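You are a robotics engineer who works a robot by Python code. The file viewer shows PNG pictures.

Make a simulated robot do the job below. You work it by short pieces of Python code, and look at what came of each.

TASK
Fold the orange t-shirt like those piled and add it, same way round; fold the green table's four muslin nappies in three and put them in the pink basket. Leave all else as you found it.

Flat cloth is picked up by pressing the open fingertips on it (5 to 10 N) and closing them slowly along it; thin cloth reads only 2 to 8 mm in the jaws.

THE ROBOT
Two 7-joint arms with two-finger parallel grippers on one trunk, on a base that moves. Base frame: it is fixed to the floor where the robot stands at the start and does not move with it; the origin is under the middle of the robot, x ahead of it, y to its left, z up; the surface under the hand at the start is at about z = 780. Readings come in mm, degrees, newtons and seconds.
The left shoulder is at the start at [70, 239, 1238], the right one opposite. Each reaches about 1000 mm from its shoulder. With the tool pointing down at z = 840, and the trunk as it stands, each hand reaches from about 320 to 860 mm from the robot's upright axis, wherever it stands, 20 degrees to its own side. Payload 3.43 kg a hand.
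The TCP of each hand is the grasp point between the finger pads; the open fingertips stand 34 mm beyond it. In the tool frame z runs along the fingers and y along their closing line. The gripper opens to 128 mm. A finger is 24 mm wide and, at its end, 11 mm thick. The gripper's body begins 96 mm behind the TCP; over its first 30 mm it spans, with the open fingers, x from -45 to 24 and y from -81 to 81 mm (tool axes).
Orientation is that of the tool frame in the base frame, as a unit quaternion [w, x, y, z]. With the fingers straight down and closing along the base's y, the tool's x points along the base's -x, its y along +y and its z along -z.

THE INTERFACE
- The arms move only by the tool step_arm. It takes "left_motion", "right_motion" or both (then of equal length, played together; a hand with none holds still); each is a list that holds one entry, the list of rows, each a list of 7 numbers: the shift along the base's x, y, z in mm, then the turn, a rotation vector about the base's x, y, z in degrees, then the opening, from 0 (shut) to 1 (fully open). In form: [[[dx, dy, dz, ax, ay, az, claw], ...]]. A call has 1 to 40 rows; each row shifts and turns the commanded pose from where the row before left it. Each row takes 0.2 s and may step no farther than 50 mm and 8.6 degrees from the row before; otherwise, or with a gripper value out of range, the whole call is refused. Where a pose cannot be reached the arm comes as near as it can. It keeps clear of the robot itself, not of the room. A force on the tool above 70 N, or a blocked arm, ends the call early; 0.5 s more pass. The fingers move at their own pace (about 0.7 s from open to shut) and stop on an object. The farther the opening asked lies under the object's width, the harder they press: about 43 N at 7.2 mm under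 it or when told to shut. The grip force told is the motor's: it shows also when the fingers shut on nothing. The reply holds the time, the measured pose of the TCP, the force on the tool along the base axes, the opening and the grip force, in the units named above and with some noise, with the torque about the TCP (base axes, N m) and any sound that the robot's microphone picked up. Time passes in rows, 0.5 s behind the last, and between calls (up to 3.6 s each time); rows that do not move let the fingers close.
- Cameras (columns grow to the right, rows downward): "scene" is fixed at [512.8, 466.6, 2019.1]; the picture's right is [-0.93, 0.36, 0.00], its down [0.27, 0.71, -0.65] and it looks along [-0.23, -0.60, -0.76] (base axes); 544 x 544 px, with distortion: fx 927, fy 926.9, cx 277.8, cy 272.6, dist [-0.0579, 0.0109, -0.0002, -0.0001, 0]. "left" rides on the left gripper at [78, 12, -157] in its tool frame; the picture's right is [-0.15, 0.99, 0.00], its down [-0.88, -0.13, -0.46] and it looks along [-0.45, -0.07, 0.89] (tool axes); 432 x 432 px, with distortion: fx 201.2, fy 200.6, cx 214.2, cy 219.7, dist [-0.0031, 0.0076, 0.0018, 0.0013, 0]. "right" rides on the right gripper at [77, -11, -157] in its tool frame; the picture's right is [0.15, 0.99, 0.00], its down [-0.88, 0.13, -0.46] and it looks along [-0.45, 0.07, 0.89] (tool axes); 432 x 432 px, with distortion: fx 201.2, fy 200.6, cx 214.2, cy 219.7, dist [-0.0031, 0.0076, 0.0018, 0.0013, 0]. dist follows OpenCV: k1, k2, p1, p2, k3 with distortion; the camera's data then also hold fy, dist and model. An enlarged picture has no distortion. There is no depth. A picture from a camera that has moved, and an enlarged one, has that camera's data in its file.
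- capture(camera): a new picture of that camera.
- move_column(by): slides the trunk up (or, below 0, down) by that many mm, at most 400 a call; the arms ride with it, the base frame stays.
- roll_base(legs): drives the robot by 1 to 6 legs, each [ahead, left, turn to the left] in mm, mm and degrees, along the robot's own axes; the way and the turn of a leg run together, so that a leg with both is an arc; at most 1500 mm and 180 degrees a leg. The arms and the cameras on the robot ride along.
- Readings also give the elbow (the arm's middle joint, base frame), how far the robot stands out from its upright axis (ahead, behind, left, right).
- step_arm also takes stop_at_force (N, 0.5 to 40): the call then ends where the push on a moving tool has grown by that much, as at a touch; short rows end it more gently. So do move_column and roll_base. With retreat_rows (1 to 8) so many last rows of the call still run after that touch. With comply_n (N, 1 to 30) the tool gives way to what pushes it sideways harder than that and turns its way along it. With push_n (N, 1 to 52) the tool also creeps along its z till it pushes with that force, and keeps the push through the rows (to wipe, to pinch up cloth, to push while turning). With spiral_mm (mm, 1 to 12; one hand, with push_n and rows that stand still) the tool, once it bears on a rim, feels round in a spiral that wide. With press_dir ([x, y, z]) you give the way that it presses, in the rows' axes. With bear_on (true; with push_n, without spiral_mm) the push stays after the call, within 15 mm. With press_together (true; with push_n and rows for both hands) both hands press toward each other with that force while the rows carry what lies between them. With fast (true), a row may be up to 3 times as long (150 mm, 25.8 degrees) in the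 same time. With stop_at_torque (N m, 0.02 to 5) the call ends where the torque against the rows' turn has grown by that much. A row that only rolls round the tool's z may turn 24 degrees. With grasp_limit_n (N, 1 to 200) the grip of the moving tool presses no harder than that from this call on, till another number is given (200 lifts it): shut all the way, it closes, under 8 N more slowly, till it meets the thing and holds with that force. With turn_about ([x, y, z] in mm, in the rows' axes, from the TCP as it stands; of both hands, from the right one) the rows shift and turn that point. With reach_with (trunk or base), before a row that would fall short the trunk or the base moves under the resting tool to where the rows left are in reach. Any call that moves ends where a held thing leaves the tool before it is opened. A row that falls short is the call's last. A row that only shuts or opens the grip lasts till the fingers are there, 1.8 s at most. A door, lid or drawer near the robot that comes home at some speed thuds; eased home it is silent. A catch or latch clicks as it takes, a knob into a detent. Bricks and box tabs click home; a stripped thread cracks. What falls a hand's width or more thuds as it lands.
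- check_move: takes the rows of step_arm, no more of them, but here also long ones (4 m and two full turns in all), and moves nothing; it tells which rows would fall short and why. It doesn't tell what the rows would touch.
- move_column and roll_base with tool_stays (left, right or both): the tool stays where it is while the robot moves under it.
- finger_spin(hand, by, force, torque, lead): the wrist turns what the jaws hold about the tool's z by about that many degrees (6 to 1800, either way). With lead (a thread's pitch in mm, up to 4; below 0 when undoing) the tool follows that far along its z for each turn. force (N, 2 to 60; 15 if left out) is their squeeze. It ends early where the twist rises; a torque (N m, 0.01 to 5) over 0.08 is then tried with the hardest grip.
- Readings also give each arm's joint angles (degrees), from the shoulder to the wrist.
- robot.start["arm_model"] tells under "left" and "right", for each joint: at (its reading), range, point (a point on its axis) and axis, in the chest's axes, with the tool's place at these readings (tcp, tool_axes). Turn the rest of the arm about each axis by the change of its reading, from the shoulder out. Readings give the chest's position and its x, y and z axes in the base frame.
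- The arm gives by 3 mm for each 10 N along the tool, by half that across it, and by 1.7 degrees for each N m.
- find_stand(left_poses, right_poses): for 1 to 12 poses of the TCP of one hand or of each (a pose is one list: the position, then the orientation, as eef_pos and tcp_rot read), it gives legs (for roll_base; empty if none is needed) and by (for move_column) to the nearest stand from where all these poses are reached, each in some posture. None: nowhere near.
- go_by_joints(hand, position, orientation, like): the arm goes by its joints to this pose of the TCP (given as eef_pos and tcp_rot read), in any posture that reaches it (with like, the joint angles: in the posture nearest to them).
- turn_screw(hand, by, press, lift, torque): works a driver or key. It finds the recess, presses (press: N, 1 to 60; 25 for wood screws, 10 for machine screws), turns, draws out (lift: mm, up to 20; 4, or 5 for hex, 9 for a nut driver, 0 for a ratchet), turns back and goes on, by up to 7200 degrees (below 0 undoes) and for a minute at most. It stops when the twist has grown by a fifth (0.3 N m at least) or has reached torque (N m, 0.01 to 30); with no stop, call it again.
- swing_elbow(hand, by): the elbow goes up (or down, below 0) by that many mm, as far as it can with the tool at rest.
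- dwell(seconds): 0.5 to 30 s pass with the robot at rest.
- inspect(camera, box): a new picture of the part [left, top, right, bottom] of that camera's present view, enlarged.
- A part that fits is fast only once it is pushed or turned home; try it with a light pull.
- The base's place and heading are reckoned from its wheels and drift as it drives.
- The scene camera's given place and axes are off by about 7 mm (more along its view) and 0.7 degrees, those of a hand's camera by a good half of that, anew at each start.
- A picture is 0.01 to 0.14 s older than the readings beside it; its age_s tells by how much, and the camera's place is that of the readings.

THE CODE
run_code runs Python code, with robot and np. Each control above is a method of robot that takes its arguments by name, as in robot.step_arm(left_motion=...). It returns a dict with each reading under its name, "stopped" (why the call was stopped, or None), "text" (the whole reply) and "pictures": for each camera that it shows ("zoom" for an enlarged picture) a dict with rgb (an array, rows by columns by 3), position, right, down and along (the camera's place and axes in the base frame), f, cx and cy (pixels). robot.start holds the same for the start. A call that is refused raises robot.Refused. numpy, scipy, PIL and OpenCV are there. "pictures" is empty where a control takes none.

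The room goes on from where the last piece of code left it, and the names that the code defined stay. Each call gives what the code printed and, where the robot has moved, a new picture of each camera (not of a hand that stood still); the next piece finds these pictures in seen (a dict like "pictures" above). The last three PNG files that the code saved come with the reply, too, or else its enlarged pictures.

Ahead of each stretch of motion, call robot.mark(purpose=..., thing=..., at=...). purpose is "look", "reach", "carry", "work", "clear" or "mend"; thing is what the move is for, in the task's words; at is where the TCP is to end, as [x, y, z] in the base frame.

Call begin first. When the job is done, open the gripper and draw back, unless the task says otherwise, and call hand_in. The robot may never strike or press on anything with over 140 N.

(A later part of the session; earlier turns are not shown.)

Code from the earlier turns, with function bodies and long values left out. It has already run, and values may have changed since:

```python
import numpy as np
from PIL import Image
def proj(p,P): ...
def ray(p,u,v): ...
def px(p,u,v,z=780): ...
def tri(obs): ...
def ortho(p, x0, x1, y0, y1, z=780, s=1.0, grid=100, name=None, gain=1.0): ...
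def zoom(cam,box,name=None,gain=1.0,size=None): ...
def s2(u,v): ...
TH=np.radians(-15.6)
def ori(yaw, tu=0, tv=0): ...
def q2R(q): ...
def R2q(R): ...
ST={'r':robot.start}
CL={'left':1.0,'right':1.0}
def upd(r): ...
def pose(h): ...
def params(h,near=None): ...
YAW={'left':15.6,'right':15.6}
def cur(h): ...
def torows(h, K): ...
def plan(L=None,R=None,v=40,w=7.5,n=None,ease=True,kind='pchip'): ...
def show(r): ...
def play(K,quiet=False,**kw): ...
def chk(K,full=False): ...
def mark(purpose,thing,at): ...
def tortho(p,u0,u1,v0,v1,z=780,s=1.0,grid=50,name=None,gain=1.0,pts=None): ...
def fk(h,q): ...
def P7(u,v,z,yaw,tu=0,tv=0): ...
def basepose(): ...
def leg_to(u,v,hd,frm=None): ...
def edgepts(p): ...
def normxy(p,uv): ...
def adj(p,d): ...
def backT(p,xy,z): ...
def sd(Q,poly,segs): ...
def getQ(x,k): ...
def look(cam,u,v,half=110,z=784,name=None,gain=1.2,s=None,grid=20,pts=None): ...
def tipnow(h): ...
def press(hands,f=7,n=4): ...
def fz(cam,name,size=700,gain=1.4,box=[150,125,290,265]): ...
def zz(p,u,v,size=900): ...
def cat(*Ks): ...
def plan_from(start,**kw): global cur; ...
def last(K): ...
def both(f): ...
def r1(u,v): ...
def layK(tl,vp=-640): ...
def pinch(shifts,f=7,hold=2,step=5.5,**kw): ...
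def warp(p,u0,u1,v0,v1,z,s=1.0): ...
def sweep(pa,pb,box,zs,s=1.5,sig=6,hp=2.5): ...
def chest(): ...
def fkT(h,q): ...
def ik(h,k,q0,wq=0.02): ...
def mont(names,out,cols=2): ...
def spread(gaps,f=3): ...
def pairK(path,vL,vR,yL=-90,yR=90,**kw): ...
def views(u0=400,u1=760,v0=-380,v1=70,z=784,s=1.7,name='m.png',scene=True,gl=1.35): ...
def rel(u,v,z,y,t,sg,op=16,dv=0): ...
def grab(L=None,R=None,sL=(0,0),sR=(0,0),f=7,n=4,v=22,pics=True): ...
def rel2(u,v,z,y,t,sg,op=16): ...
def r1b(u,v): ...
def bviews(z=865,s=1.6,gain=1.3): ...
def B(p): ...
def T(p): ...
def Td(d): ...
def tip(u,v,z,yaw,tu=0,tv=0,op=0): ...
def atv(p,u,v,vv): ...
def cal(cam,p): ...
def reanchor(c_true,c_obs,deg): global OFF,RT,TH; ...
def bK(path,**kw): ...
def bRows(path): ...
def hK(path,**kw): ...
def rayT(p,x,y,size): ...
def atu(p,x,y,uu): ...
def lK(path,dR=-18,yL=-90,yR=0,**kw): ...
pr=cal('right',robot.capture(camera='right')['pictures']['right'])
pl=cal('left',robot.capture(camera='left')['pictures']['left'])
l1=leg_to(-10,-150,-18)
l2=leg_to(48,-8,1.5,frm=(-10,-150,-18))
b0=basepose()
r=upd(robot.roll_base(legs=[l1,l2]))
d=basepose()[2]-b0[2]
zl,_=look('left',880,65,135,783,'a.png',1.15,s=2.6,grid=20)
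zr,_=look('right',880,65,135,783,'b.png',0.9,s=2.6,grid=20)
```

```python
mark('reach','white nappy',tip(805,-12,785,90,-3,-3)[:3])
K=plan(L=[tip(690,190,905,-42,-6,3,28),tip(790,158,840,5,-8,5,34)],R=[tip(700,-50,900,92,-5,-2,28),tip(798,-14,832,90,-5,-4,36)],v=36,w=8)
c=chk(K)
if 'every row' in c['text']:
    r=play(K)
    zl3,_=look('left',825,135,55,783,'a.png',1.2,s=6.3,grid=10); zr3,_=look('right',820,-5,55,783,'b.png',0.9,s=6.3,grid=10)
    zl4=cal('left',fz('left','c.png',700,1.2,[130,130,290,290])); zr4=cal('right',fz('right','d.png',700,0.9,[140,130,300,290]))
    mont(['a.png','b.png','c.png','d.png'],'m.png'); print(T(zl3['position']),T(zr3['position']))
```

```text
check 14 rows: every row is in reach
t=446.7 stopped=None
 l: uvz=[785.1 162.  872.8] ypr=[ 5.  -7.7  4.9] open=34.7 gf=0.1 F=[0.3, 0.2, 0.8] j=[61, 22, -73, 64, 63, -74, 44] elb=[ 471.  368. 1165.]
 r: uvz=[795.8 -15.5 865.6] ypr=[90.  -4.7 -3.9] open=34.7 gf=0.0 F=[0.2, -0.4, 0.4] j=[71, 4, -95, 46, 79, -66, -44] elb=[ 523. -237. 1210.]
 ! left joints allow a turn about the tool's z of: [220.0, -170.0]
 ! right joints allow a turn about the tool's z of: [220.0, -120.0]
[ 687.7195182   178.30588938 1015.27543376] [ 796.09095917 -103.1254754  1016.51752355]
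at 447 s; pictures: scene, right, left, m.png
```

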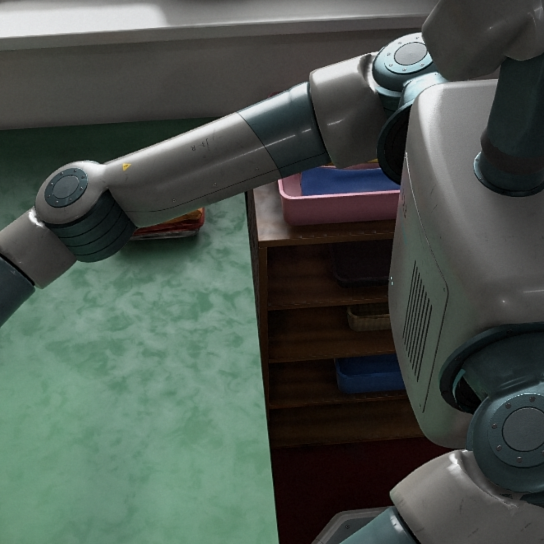

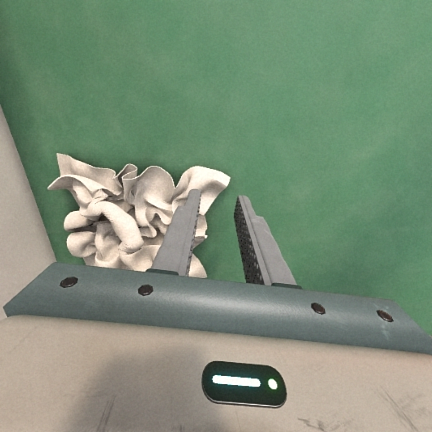

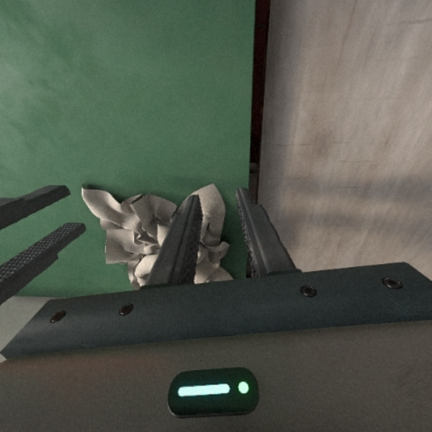

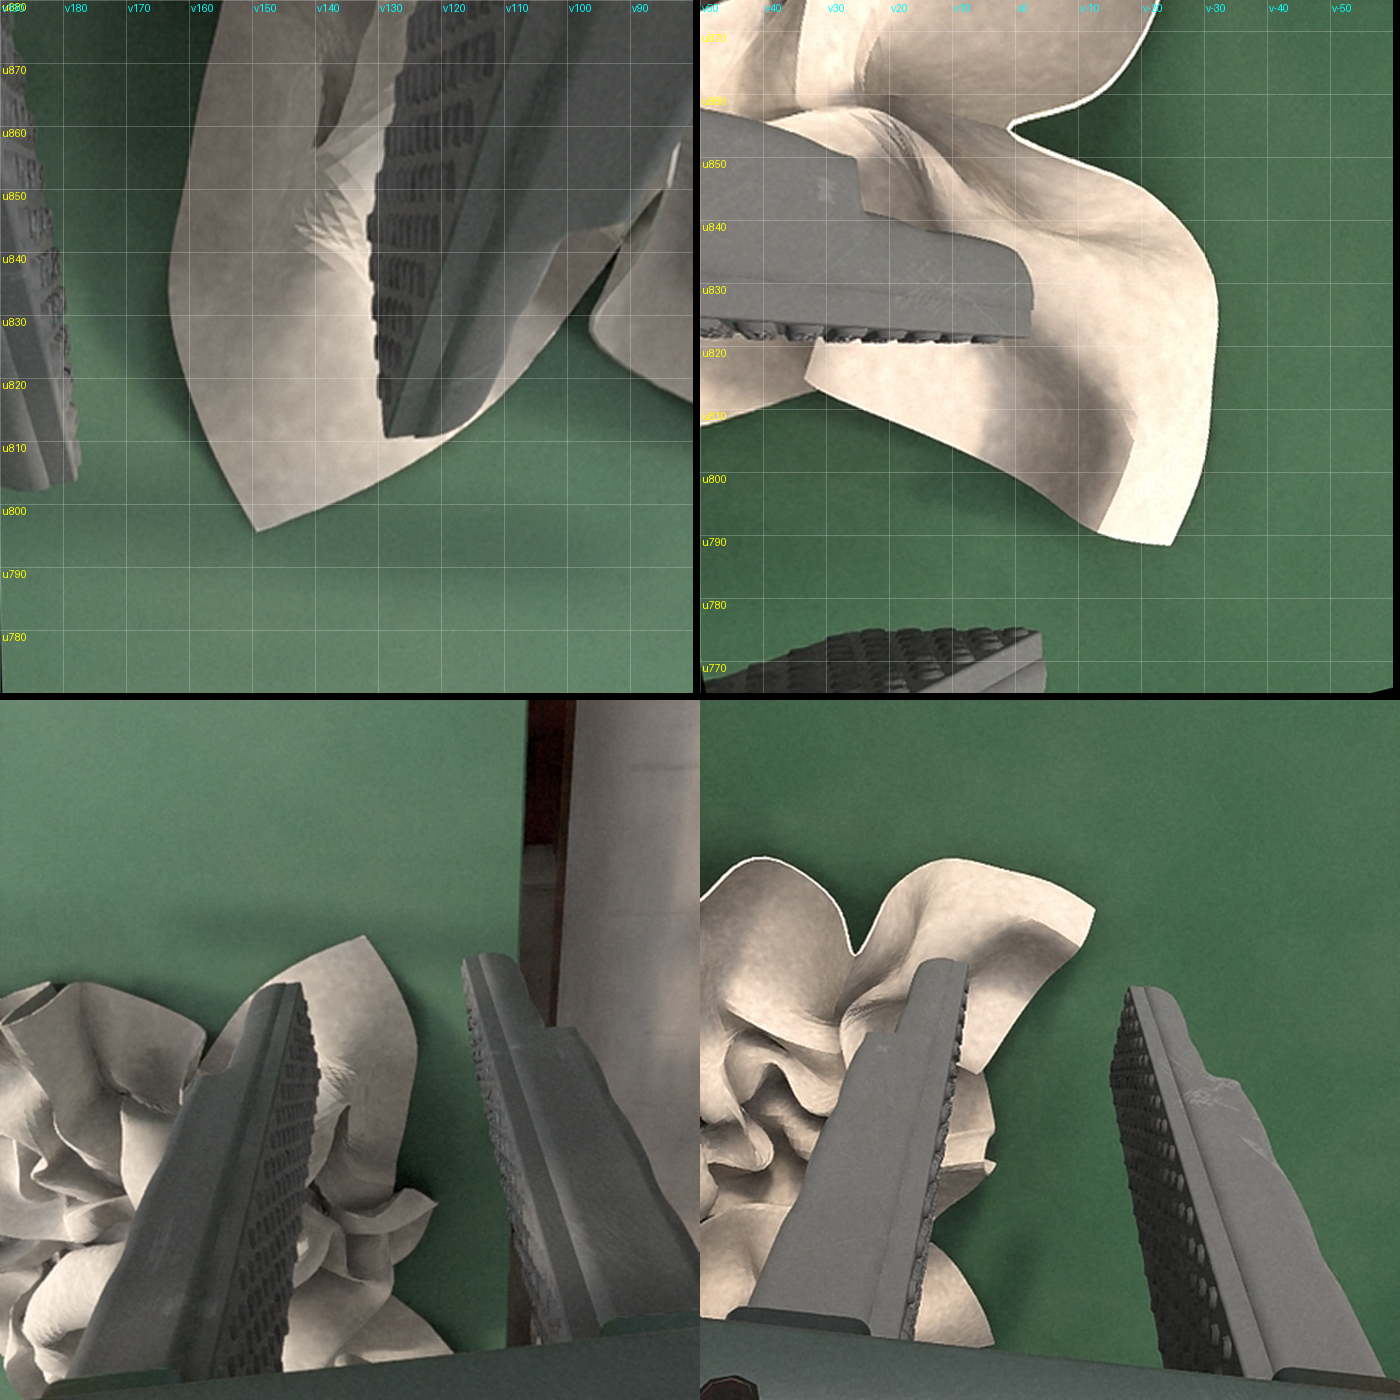

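```python
r=grab(L=[tip(812,152,812,22,-5,3,30),tip(816.5,150,798,24,-4,2,30),tip(816.5,150,786,24,-4,2,30)],R=[tip(801,-15,815,78,-3,-4,34),tip(802.5,-15.5,800,76,-2,-4,34),tip(802.5,-15.5,786,76,-2,-4,34)],sL=(4.5,-10),sR=(12.6,-3.3),f=4,n=5)
```

```text
[(array([816.9, 149.4, 789.4]), [-0.1, 1.0, 4.3]), (array([802.9, -15. , 781.3]), [-2.2, -1.1, 5.1])]
t=451.4 stopped=None
 l: uvz=[817.  146.7 821.2] ypr=[23.9 -3.9  2.2] open=17.3 gf=0.0 F=[-0.1, -0.8, 0.9] j=[62, 8, -71, 35, 62, -71, 49] elb=[ 492.  264. 1160.]
 r: uvz=[806.  -17.9 815.5] ypr=[75.8 -2.1 -4.2] open=17.3 gf=0.0 F=[-2.1, 0.6, 6.1] j=[66, -10, -89, 12, 83, -64, -53] elb=[ 497. -136. 1185.]
 ! right hand out of reach, approached as far as the arm can: row 3 (row 3: the arm is stretched; short by 0.0 mm and 0.0 degrees)
 ! left joints allow a turn about the tool's z of: [220.0, -130.0]
 ! right joints allow a turn about the tool's z of: [230.0, -20.0]
[array([819.3, 145.4, 787.3]), array([807.2, -15.4, 781.6])]
at 451 s; pictures: scene, right, left, m.png
```

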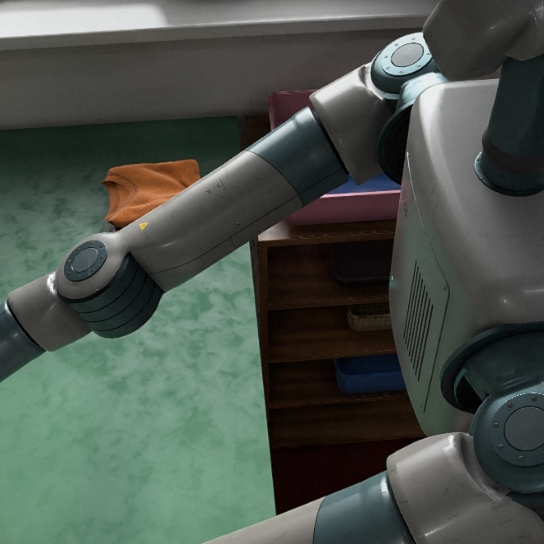

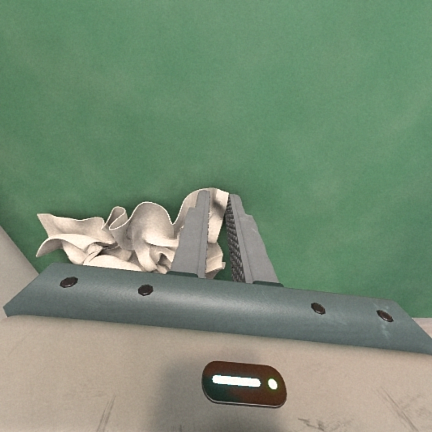

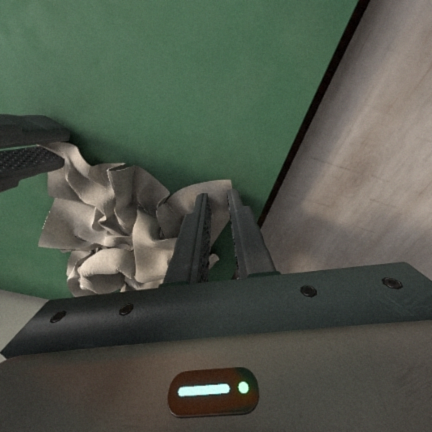

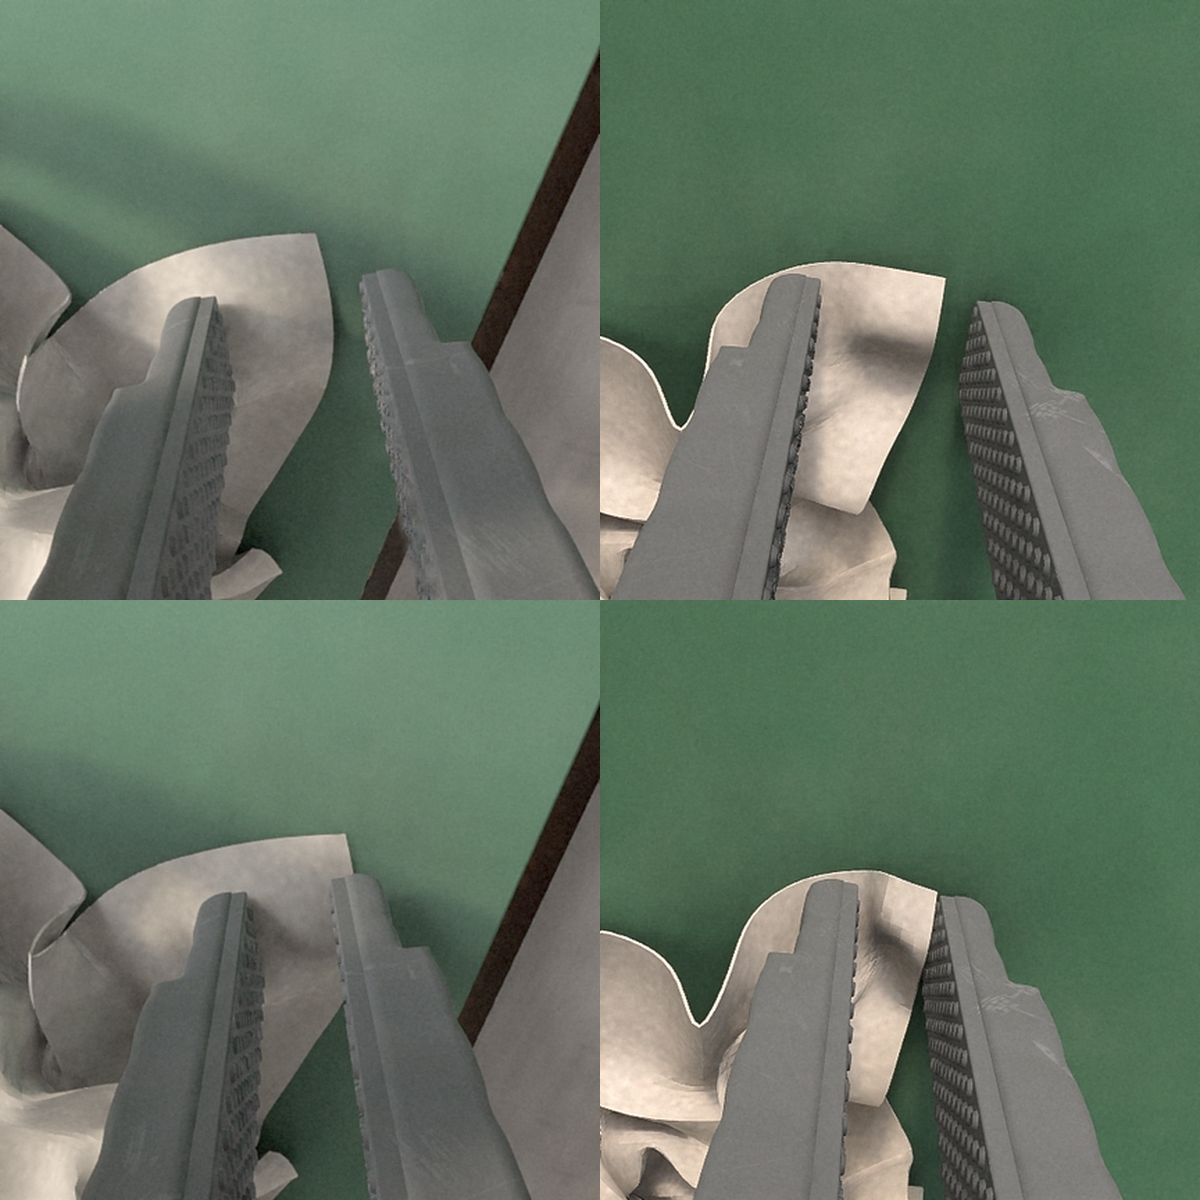

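```python
print(YAW,CL,tipnow('left'),tipnow('right'),basepose())
```

```text
{'left': np.float64(23.884424021839553), 'right': np.float64(75.84049550048844)} {'left': 0.0, 'right': 0.0} [819.30629511 145.37552644 787.30316291] [807.22835943 -15.42096374 781.61499429] [45.3943966 -7.2848906  0.8      ]
at 451 s; pictures: none, as the robot has not moved
```

```python
fz('left','a.png',700,1.5); fz('right','b.png',700,1.0); mont(['a.png','b.png'],'m1.png')
nm=views(700,1050,-120,260,z=786,s=2.0); mont(nm,'m2.png',3)
for c in ('left','right','scene'):
    Image.fromarray(robot.capture(camera=c)['pictures'][c]['rgb']).resize((650,650),Image.LANCZOS).save(c+'.png')
mont(['left.png','right.png','scene.png'],'m3.png',3)
print(ST['r']['text'])
print(cur('left'),cur('right'))
```

```text
t: 451.4
left_eef_pos: [822.9, -66.8, 821.2]
left_tcp_rot: [0.026, -0.08, 0.996, -0.029]
left_force: [-0.1, -0.8, 0.9]
left_torque: [0.15, 0.0, 0.01]
left_opening: 17.3
left_finger_force: 0.0
left_joint angles: [61.8, 7.8, -70.7, 34.9, 62.0, -70.8, 48.8]
left_elbow: [538.0, 129.0, 1160.0]
right_eef_pos: [770.5, -223.2, 815.5]
right_tcp_rot: [0.039, -0.508, 0.86, 0.013]
right_force: [-2.1, 0.6, 6.1]
right_torque: [-0.03, 0.13, -0.03]
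right_opening: 17.3
right_finger_force: 0.0
right_joint angles: [66.1, -10.0, -88.8, 11.8, 82.7, -64.3, -52.6]
right_elbow: [442.0, -259.0, 1185.0]
right hand out of reach, approached as far as the arm can: row 3 (row 3: the arm is stretched; short by 0.0 mm and 0.0 degrees)
left joints allow a turn about the tool's z of: [220.0, -130.0]
right joints allow a turn about the tool's z of: [230.0, -20.0]
trunk travel left (down, up): [-832.0, 108.0]
robot x, y, heading: [37.5, -19.9, -13.9]
stands out: [830.0, 300.0, 350.0, 310.0]
chest position: [41.1, -23.9, 1352.3]
chest axes: [[0.9715, -0.2368, -0.0044], [0.2368, 0.9716, -0.0005], [0.0044, -0.0006, 1.0]]
[816.98773723 146.65174148 821.2         23.88442402  -3.91112065   2.15281707   0.        ] [805.99064952 -17.92585135 815.5         75.8404955   -2.08810623  -4.2259268    0.        ]
at 451 s; pictures: m1.png, m3.png
```

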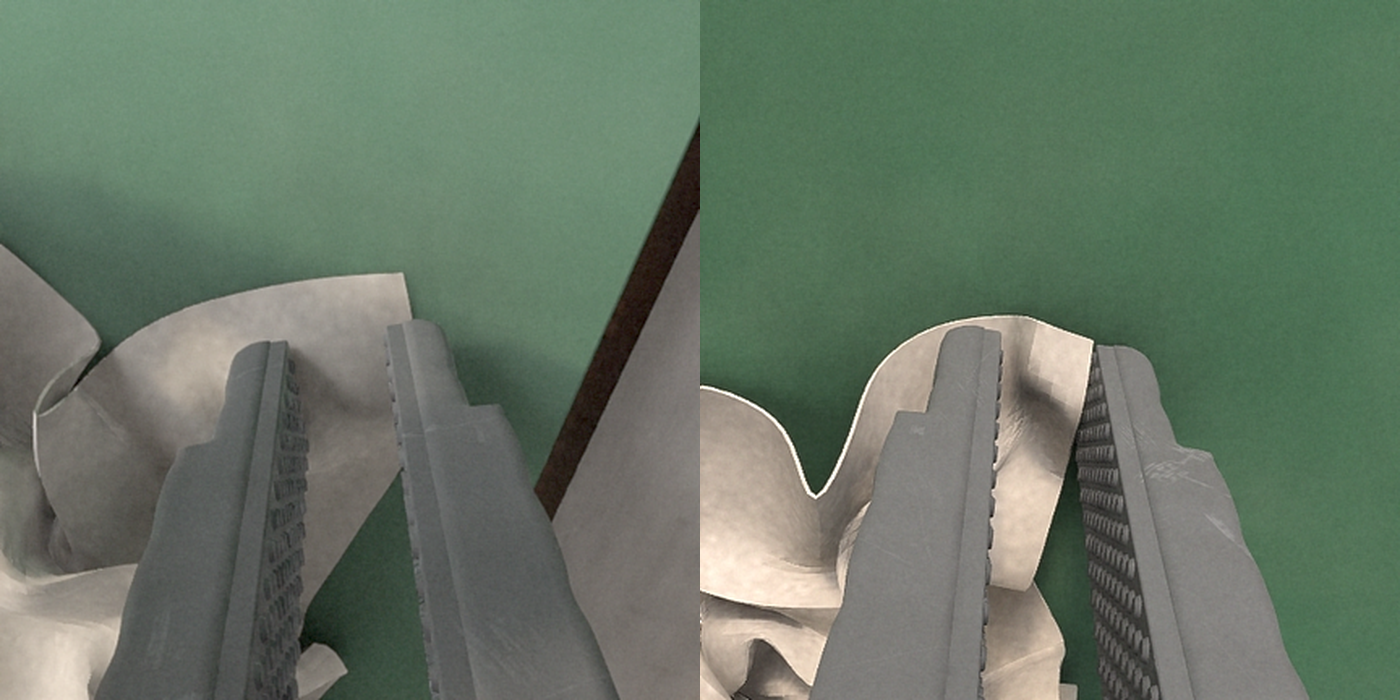

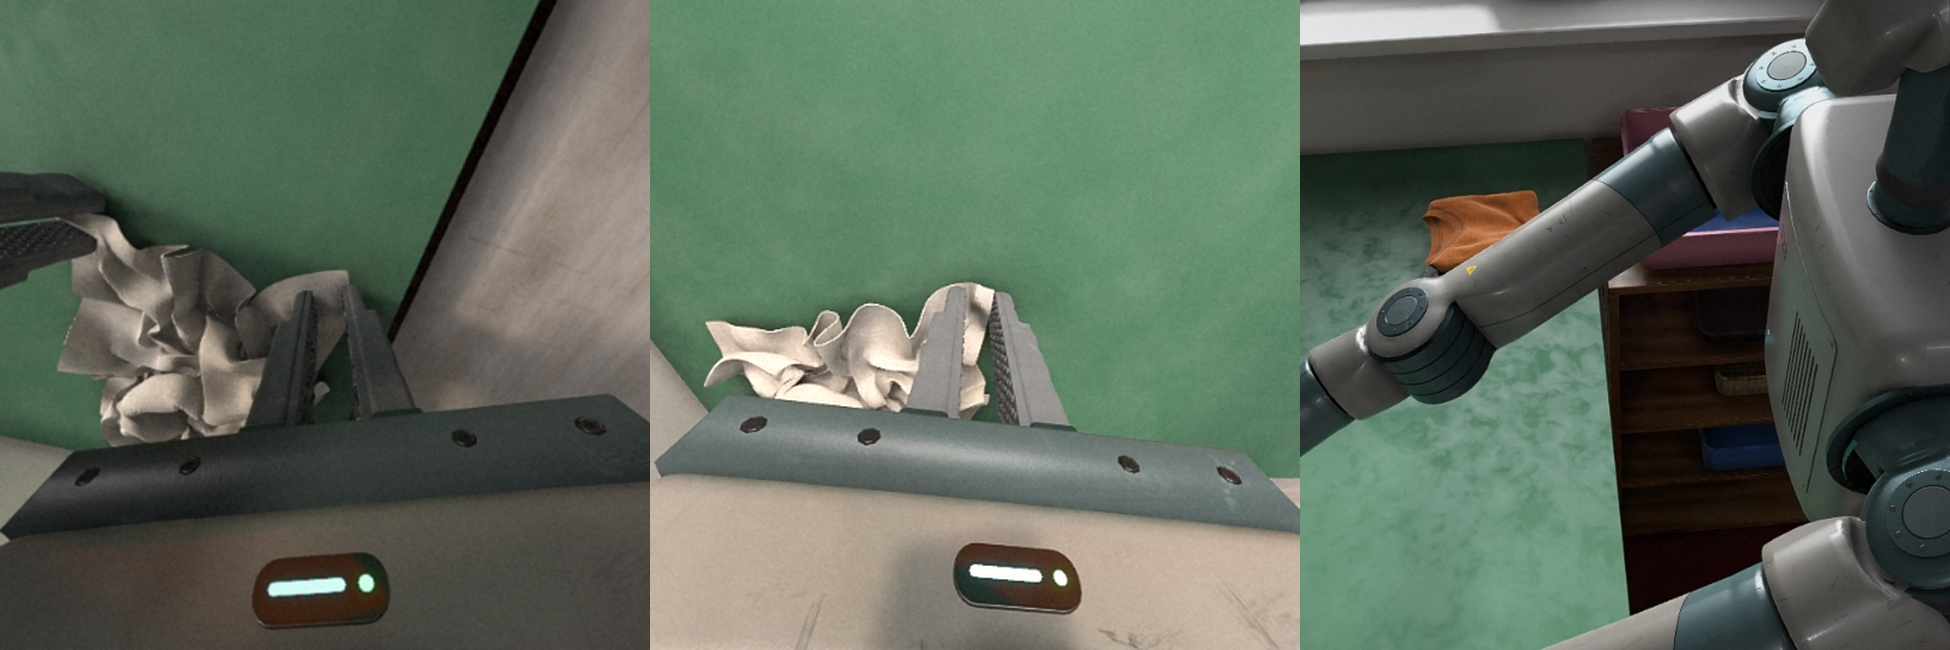

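```python
zoom('left',[190,160,262,232],'a.png',1.6,900)
zp,I=look('left',820,140,70,786,'b.png',1.5,s=6.4,grid=10)
mont(['a.png','b.png'],'m1.png')
```

```text
at 451 s; pictures: m1.png
```

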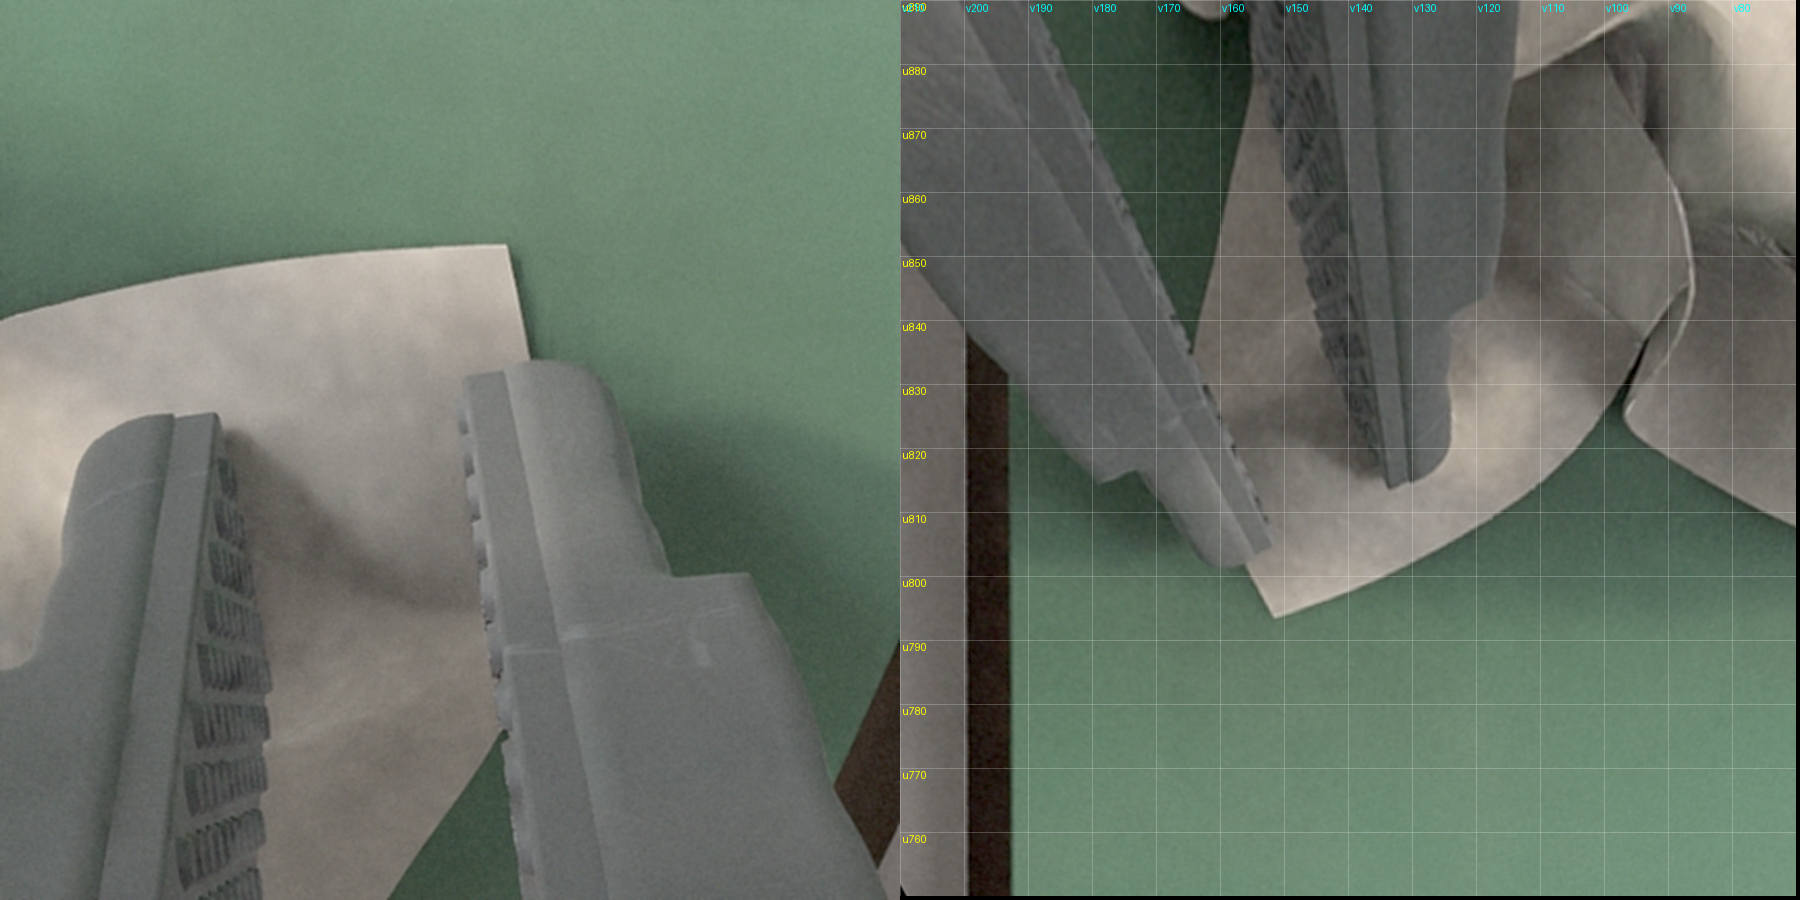

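```python
CL['left']=CL['right']=17.3/128
mark('reach','white muslin nappy',[816,151,782])
cL,cR=cur('left'),cur('right')
y=np.array([-np.sin(np.radians(24)),np.cos(np.radians(24))])
KL=[];KR=[]
for opL,opR,dz in ((22,13,0.5),(27,9,0.5),(31,0,0),(31,0,-1.5),(31,0,-3)):
    k=cL.copy(); k[:2]+=y*(opL-17.3)/2; k[2]+=dz; k[6]=opL; KL.append(k)
    k=cR.copy(); k[6]=opR; k[0]-=0.5; KR.append(k)
r=play({'left':np.array(KL),'right':np.array(KR)})
r=play({'left':np.array([cur('left')]*5)},push_n=6)
print(tipnow('left'),tipnow('right'))
fz('left','a.png',700,1.5); fz('right','b.png',700,1.0); mont(['a.png','b.png'],'m1.png')
```

```text
t=453.5 stopped=None
 l: uvz=[813.  153.3 818.6] ypr=[23.9 -3.9  2.2] open=31.6 gf=0.1 F=[-0.4, -0.1, 0.3] j=[61, 9, -71, 37, 62, -71, 50] elb=[ 489.  275. 1156.]
 r: uvz=[808.  -18.4 815.5] ypr=[75.9 -2.6 -3.9] open=2.0 gf=7.4 F=[1.0, -1.2, 4.9] j=[66, -10, -86, 13, 79, -64, -52] elb=[ 497. -139. 1184.]
 ! left joints allow a turn about the tool's z of: [220.0, -130.0]
 ! right joints allow a turn about the tool's z of: [230.0, -120.0]
t=454.8 stopped=None
 l: uvz=[812.7 153.1 816. ] ypr=[23.9 -4.   2. ] open=31.6 gf=0.5 F=[-0.1, -0.6, 5.5] j=[61, 9, -71, 36, 62, -71, 49] elb=[ 488.  272. 1155.]
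 r: uvz=[807.3 -18.4 815.5] ypr=[75.9 -2.7 -4. ] open=2.0 gf=7.3 F=[1.0, -0.5, 4.7] j=[66, -10, -86, 13, 79, -64, -52] elb=[ 497. -140. 1184.]
 ! left joints allow a turn about the tool's z of: [220.0, -130.0]
[815.07738718 151.88876634 782.10289131] [808.82952278 -16.0582039  781.61860947]
at 455 s; pictures: scene, right, left, m1.png
```

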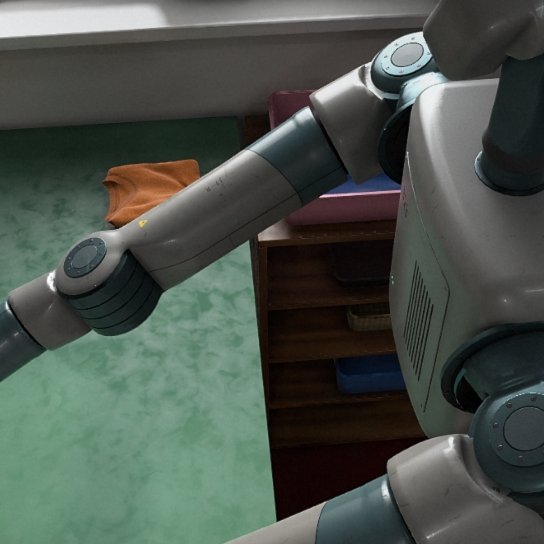

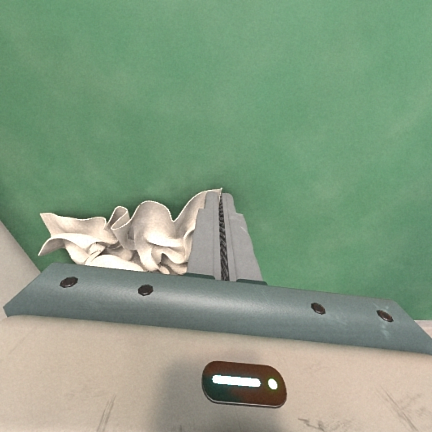

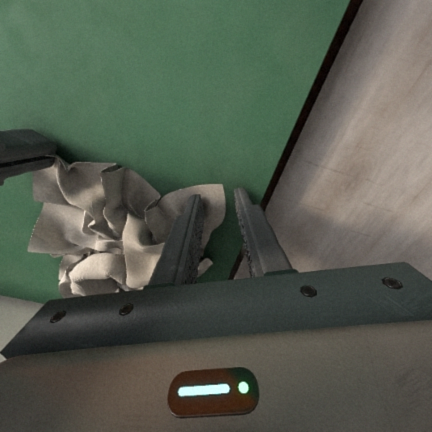

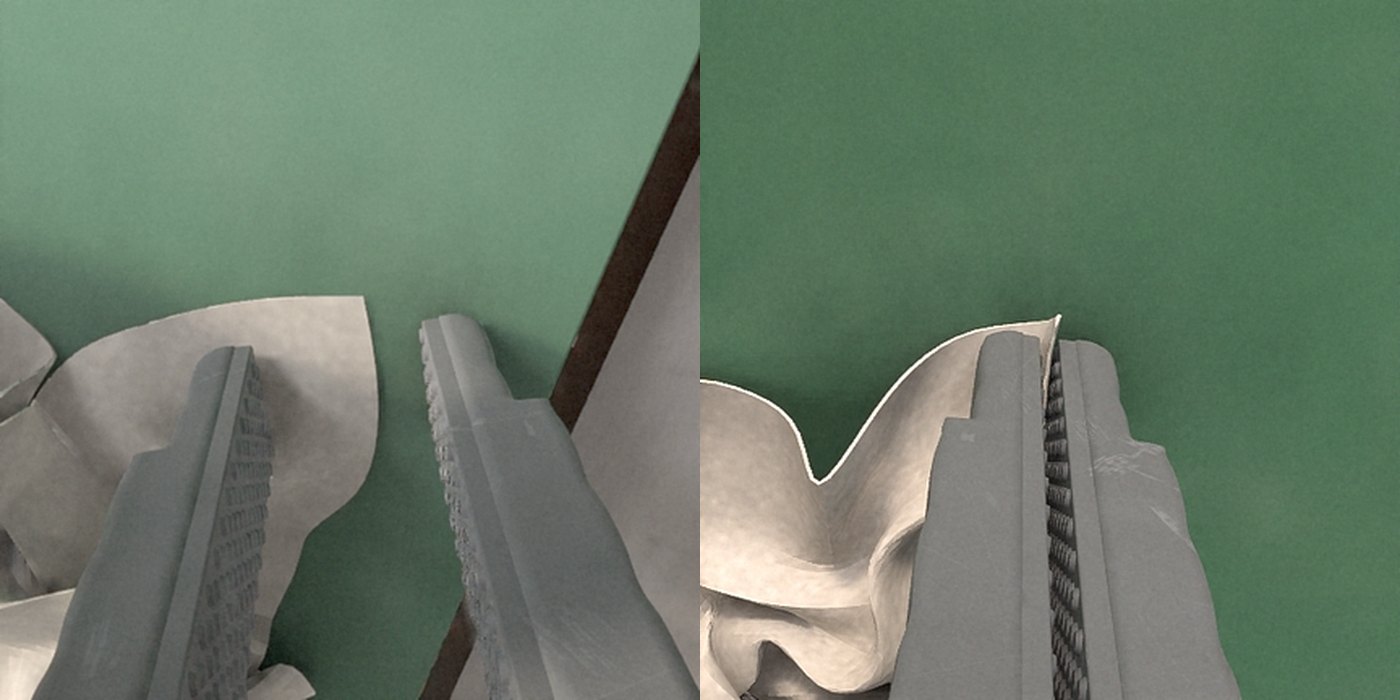

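```python
print(tipnow('left'),tipnow('right'),CL,ST['r']['t'] if 't' in ST['r'] else '')
mark('reach','white muslin nappy',[820,141,816])
y=np.array([-np.sin(np.radians(24)),np.cos(np.radians(24))])
r=pinch({'left':tuple(-12*y)},f=5)
print(tipnow('left'),tipnow('right'))
fz('left','a.png',700,1.5); fz('right','b.png',700,1.0); mont(['a.png','b.png'],'m1.png')
```

```text
[815.07738718 151.88876634 782.10289131] [808.82952278 -16.0582039  781.61860947] {'left': 0.2421875, 'right': 0.0} 454.8
t=456.5 stopped=None
 l: uvz=[818.2 141.9 815.5] ypr=[23.8 -3.9  1.8] open=1.7 gf=24.0 F=[-0.2, 1.9, 3.1] j=[62, 6, -70, 32, 62, -70, 48] elb=[ 493.  252. 1160.]
 r: uvz=[807.3 -18.3 815.5] ypr=[75.9 -2.5 -4. ] open=2.0 gf=7.8 F=[0.8, -0.9, 4.9] j=[66, -9, -86, 13, 79, -64, -52] elb=[ 498. -141. 1184.]
 ! left joints allow a turn about the tool's z of: [220.0, -130.0]
[820.54587714 140.84825628 781.5955723 ] [808.80490751 -15.93648609 781.61426664]
at 456 s; pictures: scene, left, m1.png
```

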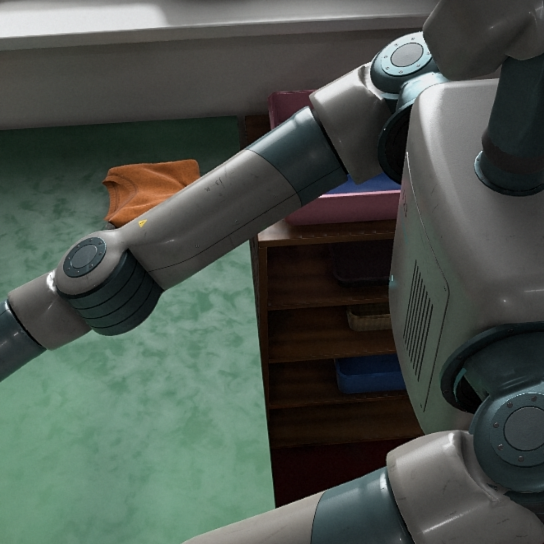

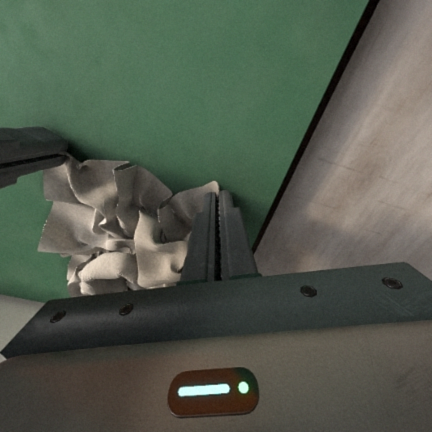

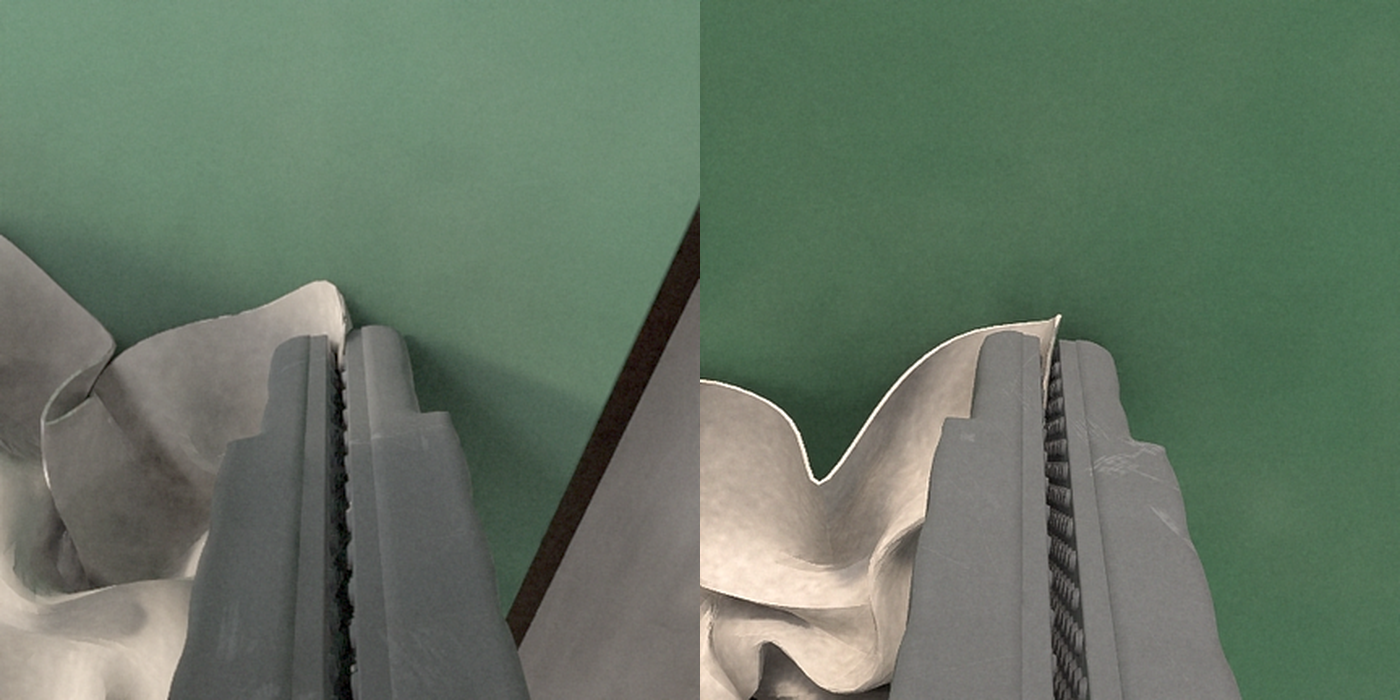

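```python
L=[tip(806,139,825,21,-6,1,0),tip(735,128,950,11,-5,0,0),tip(600,112,1095,2,2,0,0),tip(460,103,1155,0,10,0,0)]
R=[tip(790,-22,825,78,-7,-3,0),tip(728,-75,950,84,-5,0,0),tip(600,-155,1095,89,2,0,0),tip(460,-183,1155,90,10,0,0)]
K=plan(L=L,R=R,v=40); print(len(K['left'])); chk(K)
vL,vR=117,-197
path=[(440,1125,11),(452,1101,10),(510,1081,8),(598,1031,5),(666,981,2),(725,931,-1),(764,897,-4),(708,878,-10),(662,860,-15),(628,830,-20),(609,795,-25)]
K2=plan_from(last(K),L=[tip(u,vL,z,0,t,0,0) for u,z,t in path],R=[tip(u,vR,z,90,t,0,0) for u,z,t in path],v=48,ease=False)
print(len(K2['left']))
sub=lambda K,n:{h:K[h][n-1::n] for h in K}
chk(sub(cat(K,K2),2))
```

```text
16
check 16 rows: every row is in reach
15
check 15 rows: every row is in reach
at 456 s; pictures: scene
```

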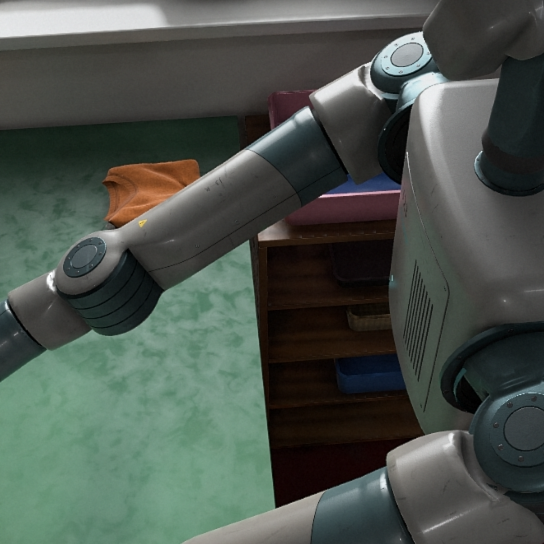

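```python
mark('carry','white muslin nappy',[466,-40,1188])
L=[tip(806,139,825,21,-6,1,0),tip(735,128,950,11,-5,0,0),tip(600,112,1095,2,2,0,0),tip(450,103,1155,0,10,0,0)]
R=[tip(790,-22,825,78,-7,-3,0),tip(728,-75,950,84,-5,0,0),tip(600,-155,1095,89,2,0,0),tip(450,-183,1155,90,10,0,0)]
K=plan(L=L,R=R,v=34)
r=play(K)
print(tipnow('left'),tipnow('right'))
fz('left','a.png',700,1.5); fz('right','b.png',700,1.0); mont(['a.png','b.png'],'m1.png')
```

```text
t=461.9 stopped=None
 l: uvz=[ 455.5  103.8 1187. ] ypr=[0.3 9.8 0.4] open=1.7 gf=23.7 F=[0.2, 0.2, -0.1] j=[91, 32, -79, 127, 108, -97, 96] elb=[ 485.  439. 1367.]
 r: uvz=[ 454.3 -183.6 1187.1] ypr=[90.3 10.2 -0.1] open=2.0 gf=7.9 F=[0.8, 0.8, -0.4] j=[97, 44, -86, 131, 110, -94, -1] elb=[ 450. -518. 1396.]
 ! left joints allow a turn about the tool's z of: [270.0, -80.0]
 ! right joints allow a turn about the tool's z of: [180.0, -170.0]
[ 449.74056843  103.61223501 1153.49611934] [ 448.31513564 -183.50639057 1153.63416377]
at 462 s; pictures: scene, right, left, m1.png
```

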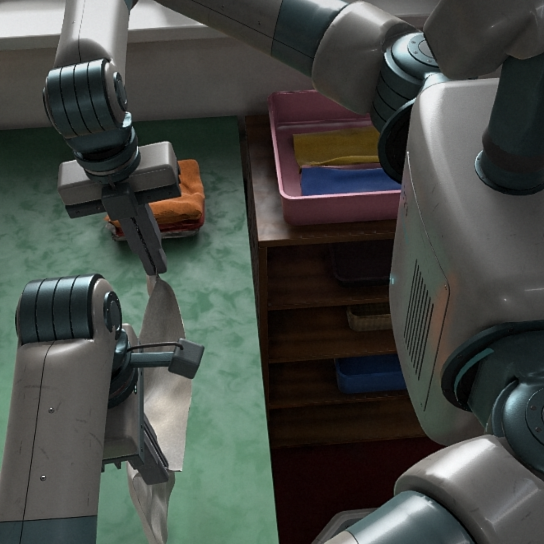

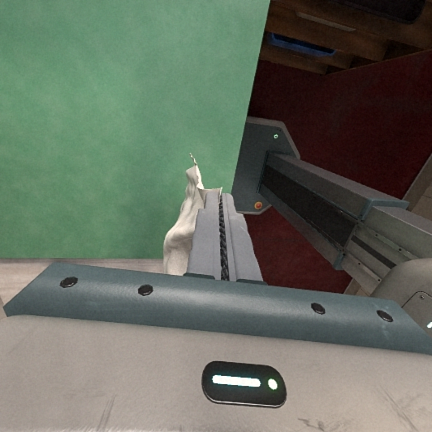

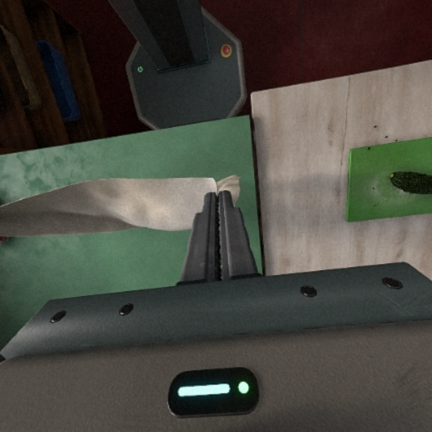

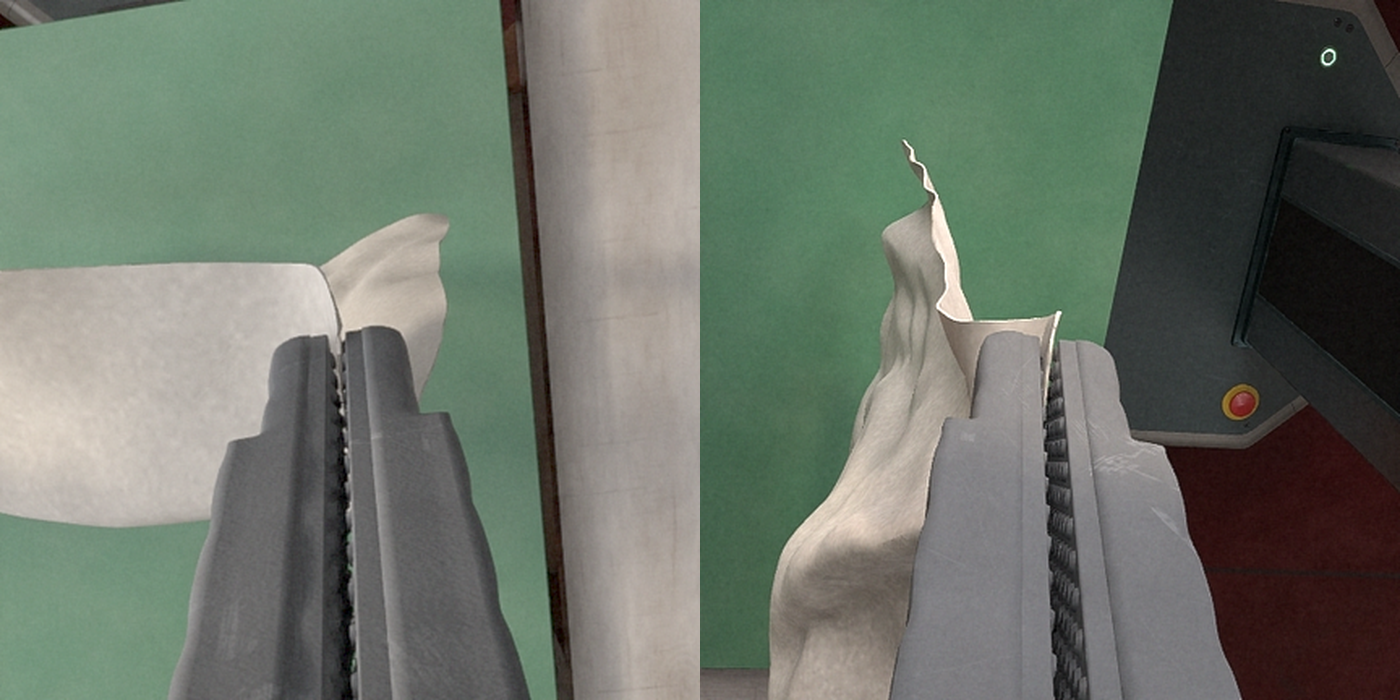

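```python
mark('work','white muslin nappy',[455,-40,1187])
r=spread([295,302,307,311,314,317],f=3)
print(tipnow('left'),tipnow('right'))
fz('left','a.png',700,1.5,box=[0,60,300,300]); fz('right','b.png',700,1.0); zoom('scene',[60,240,300,544],'c.png',1.2,550); mont(['a.png','b.png','c.png'],'m1.png',3)
```

```text
t=464.3 stopped=stopped in row 6 (right hand): the force on the tool changed by as much as was asked; the commanded pose now lies on the row's line, as far along as the tool got
 l: uvz=[ 456.2  116.7 1187.8] ypr=[0.3 9.8 0.5] open=1.7 gf=24.0 F=[-0.9, -1.4, 0.1] j=[91, 34, -79, 128, 108, -98, 95] elb=[ 477.  452. 1366.]
 r: uvz=[ 454.5 -197.  1188. ] ypr=[90.1 10.2 -0.3] open=2.0 gf=7.3 F=[1.5, 3.3, -0.4] j=[97, 46, -86, 132, 110, -94, -3] elb=[ 440. -531. 1394.]
 ! left joints allow a turn about the tool's z of: [270.0, -80.0]
 ! right joints allow a turn about the tool's z of: [180.0, -170.0]
 ! stopped in row 6 (right hand): the force on the tool changed by as much as was asked; the commanded pose now lies on the row's line, as far along as the tool got
gap 313.6872741913769
[ 450.40613679  116.43162377 1154.29412799] [ 448.50780583 -196.7894574  1154.53653799]
at 465 s; pictures: scene, right, left
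```

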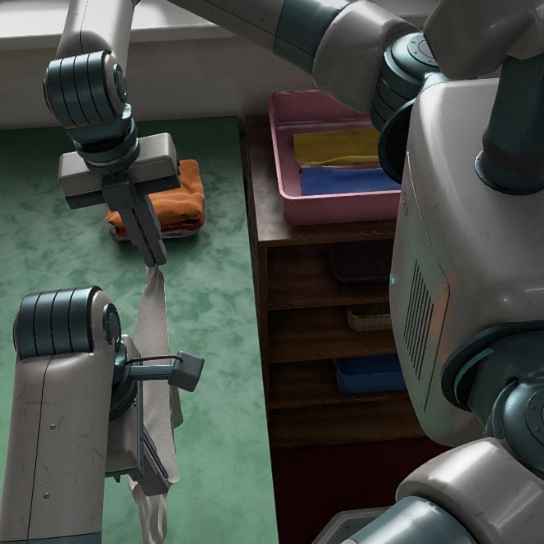

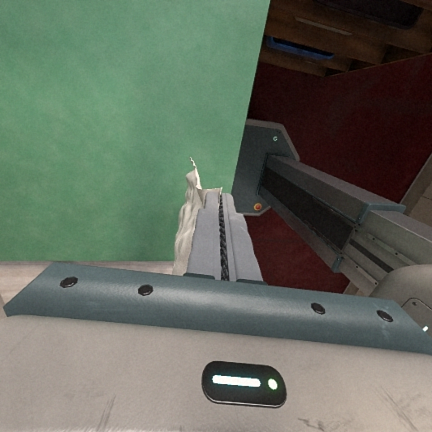

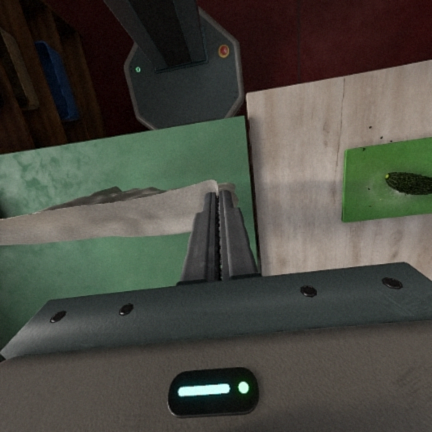

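```python
vL,vR=116,-196.5
path=[(446,1125,11),(456,1101,10),(514,1081,8),(602,1031,5),(670,981,2),(729,931,-1),(766,899,-4)]
mark('work','white muslin nappy',[764,-40,933])
K=lK(path,dR=0,yL=0,yR=90,v=30)
r=play(K)
print(tipnow('left'),tipnow('right'))
nm=views(420,820,-260,180,z=784,s=1.6); mont(nm,'m1.png',3)
```

```text
t=469.0 stopped=None
 l: uvz=[763.4 116.  931.9] ypr=[ 0.1 -3.6 -0. ] open=1.7 gf=24.0 F=[-0.7, -1.2, 1.6] j=[74, 19, -89, 69, 74, -78, 51] elb=[ 506.  348. 1236.]
 r: uvz=[ 762.3 -196.8  932.5] ypr=[90.2 -4.2  0.2] open=2.0 gf=7.9 F=[0.8, 1.2, 0.4] j=[76, 29, -94, 75, 77, -74, -40] elb=[ 500. -419. 1256.]
 ! left joints allow a turn about the tool's z of: [220.0, -170.0]
 ! right joints allow a turn about the tool's z of: [220.0, -130.0]
[765.54938209 115.95641814 897.96649006] [ 764.82743954 -196.8661356   898.59118937]
at 469 s; pictures: scene, right, left
```

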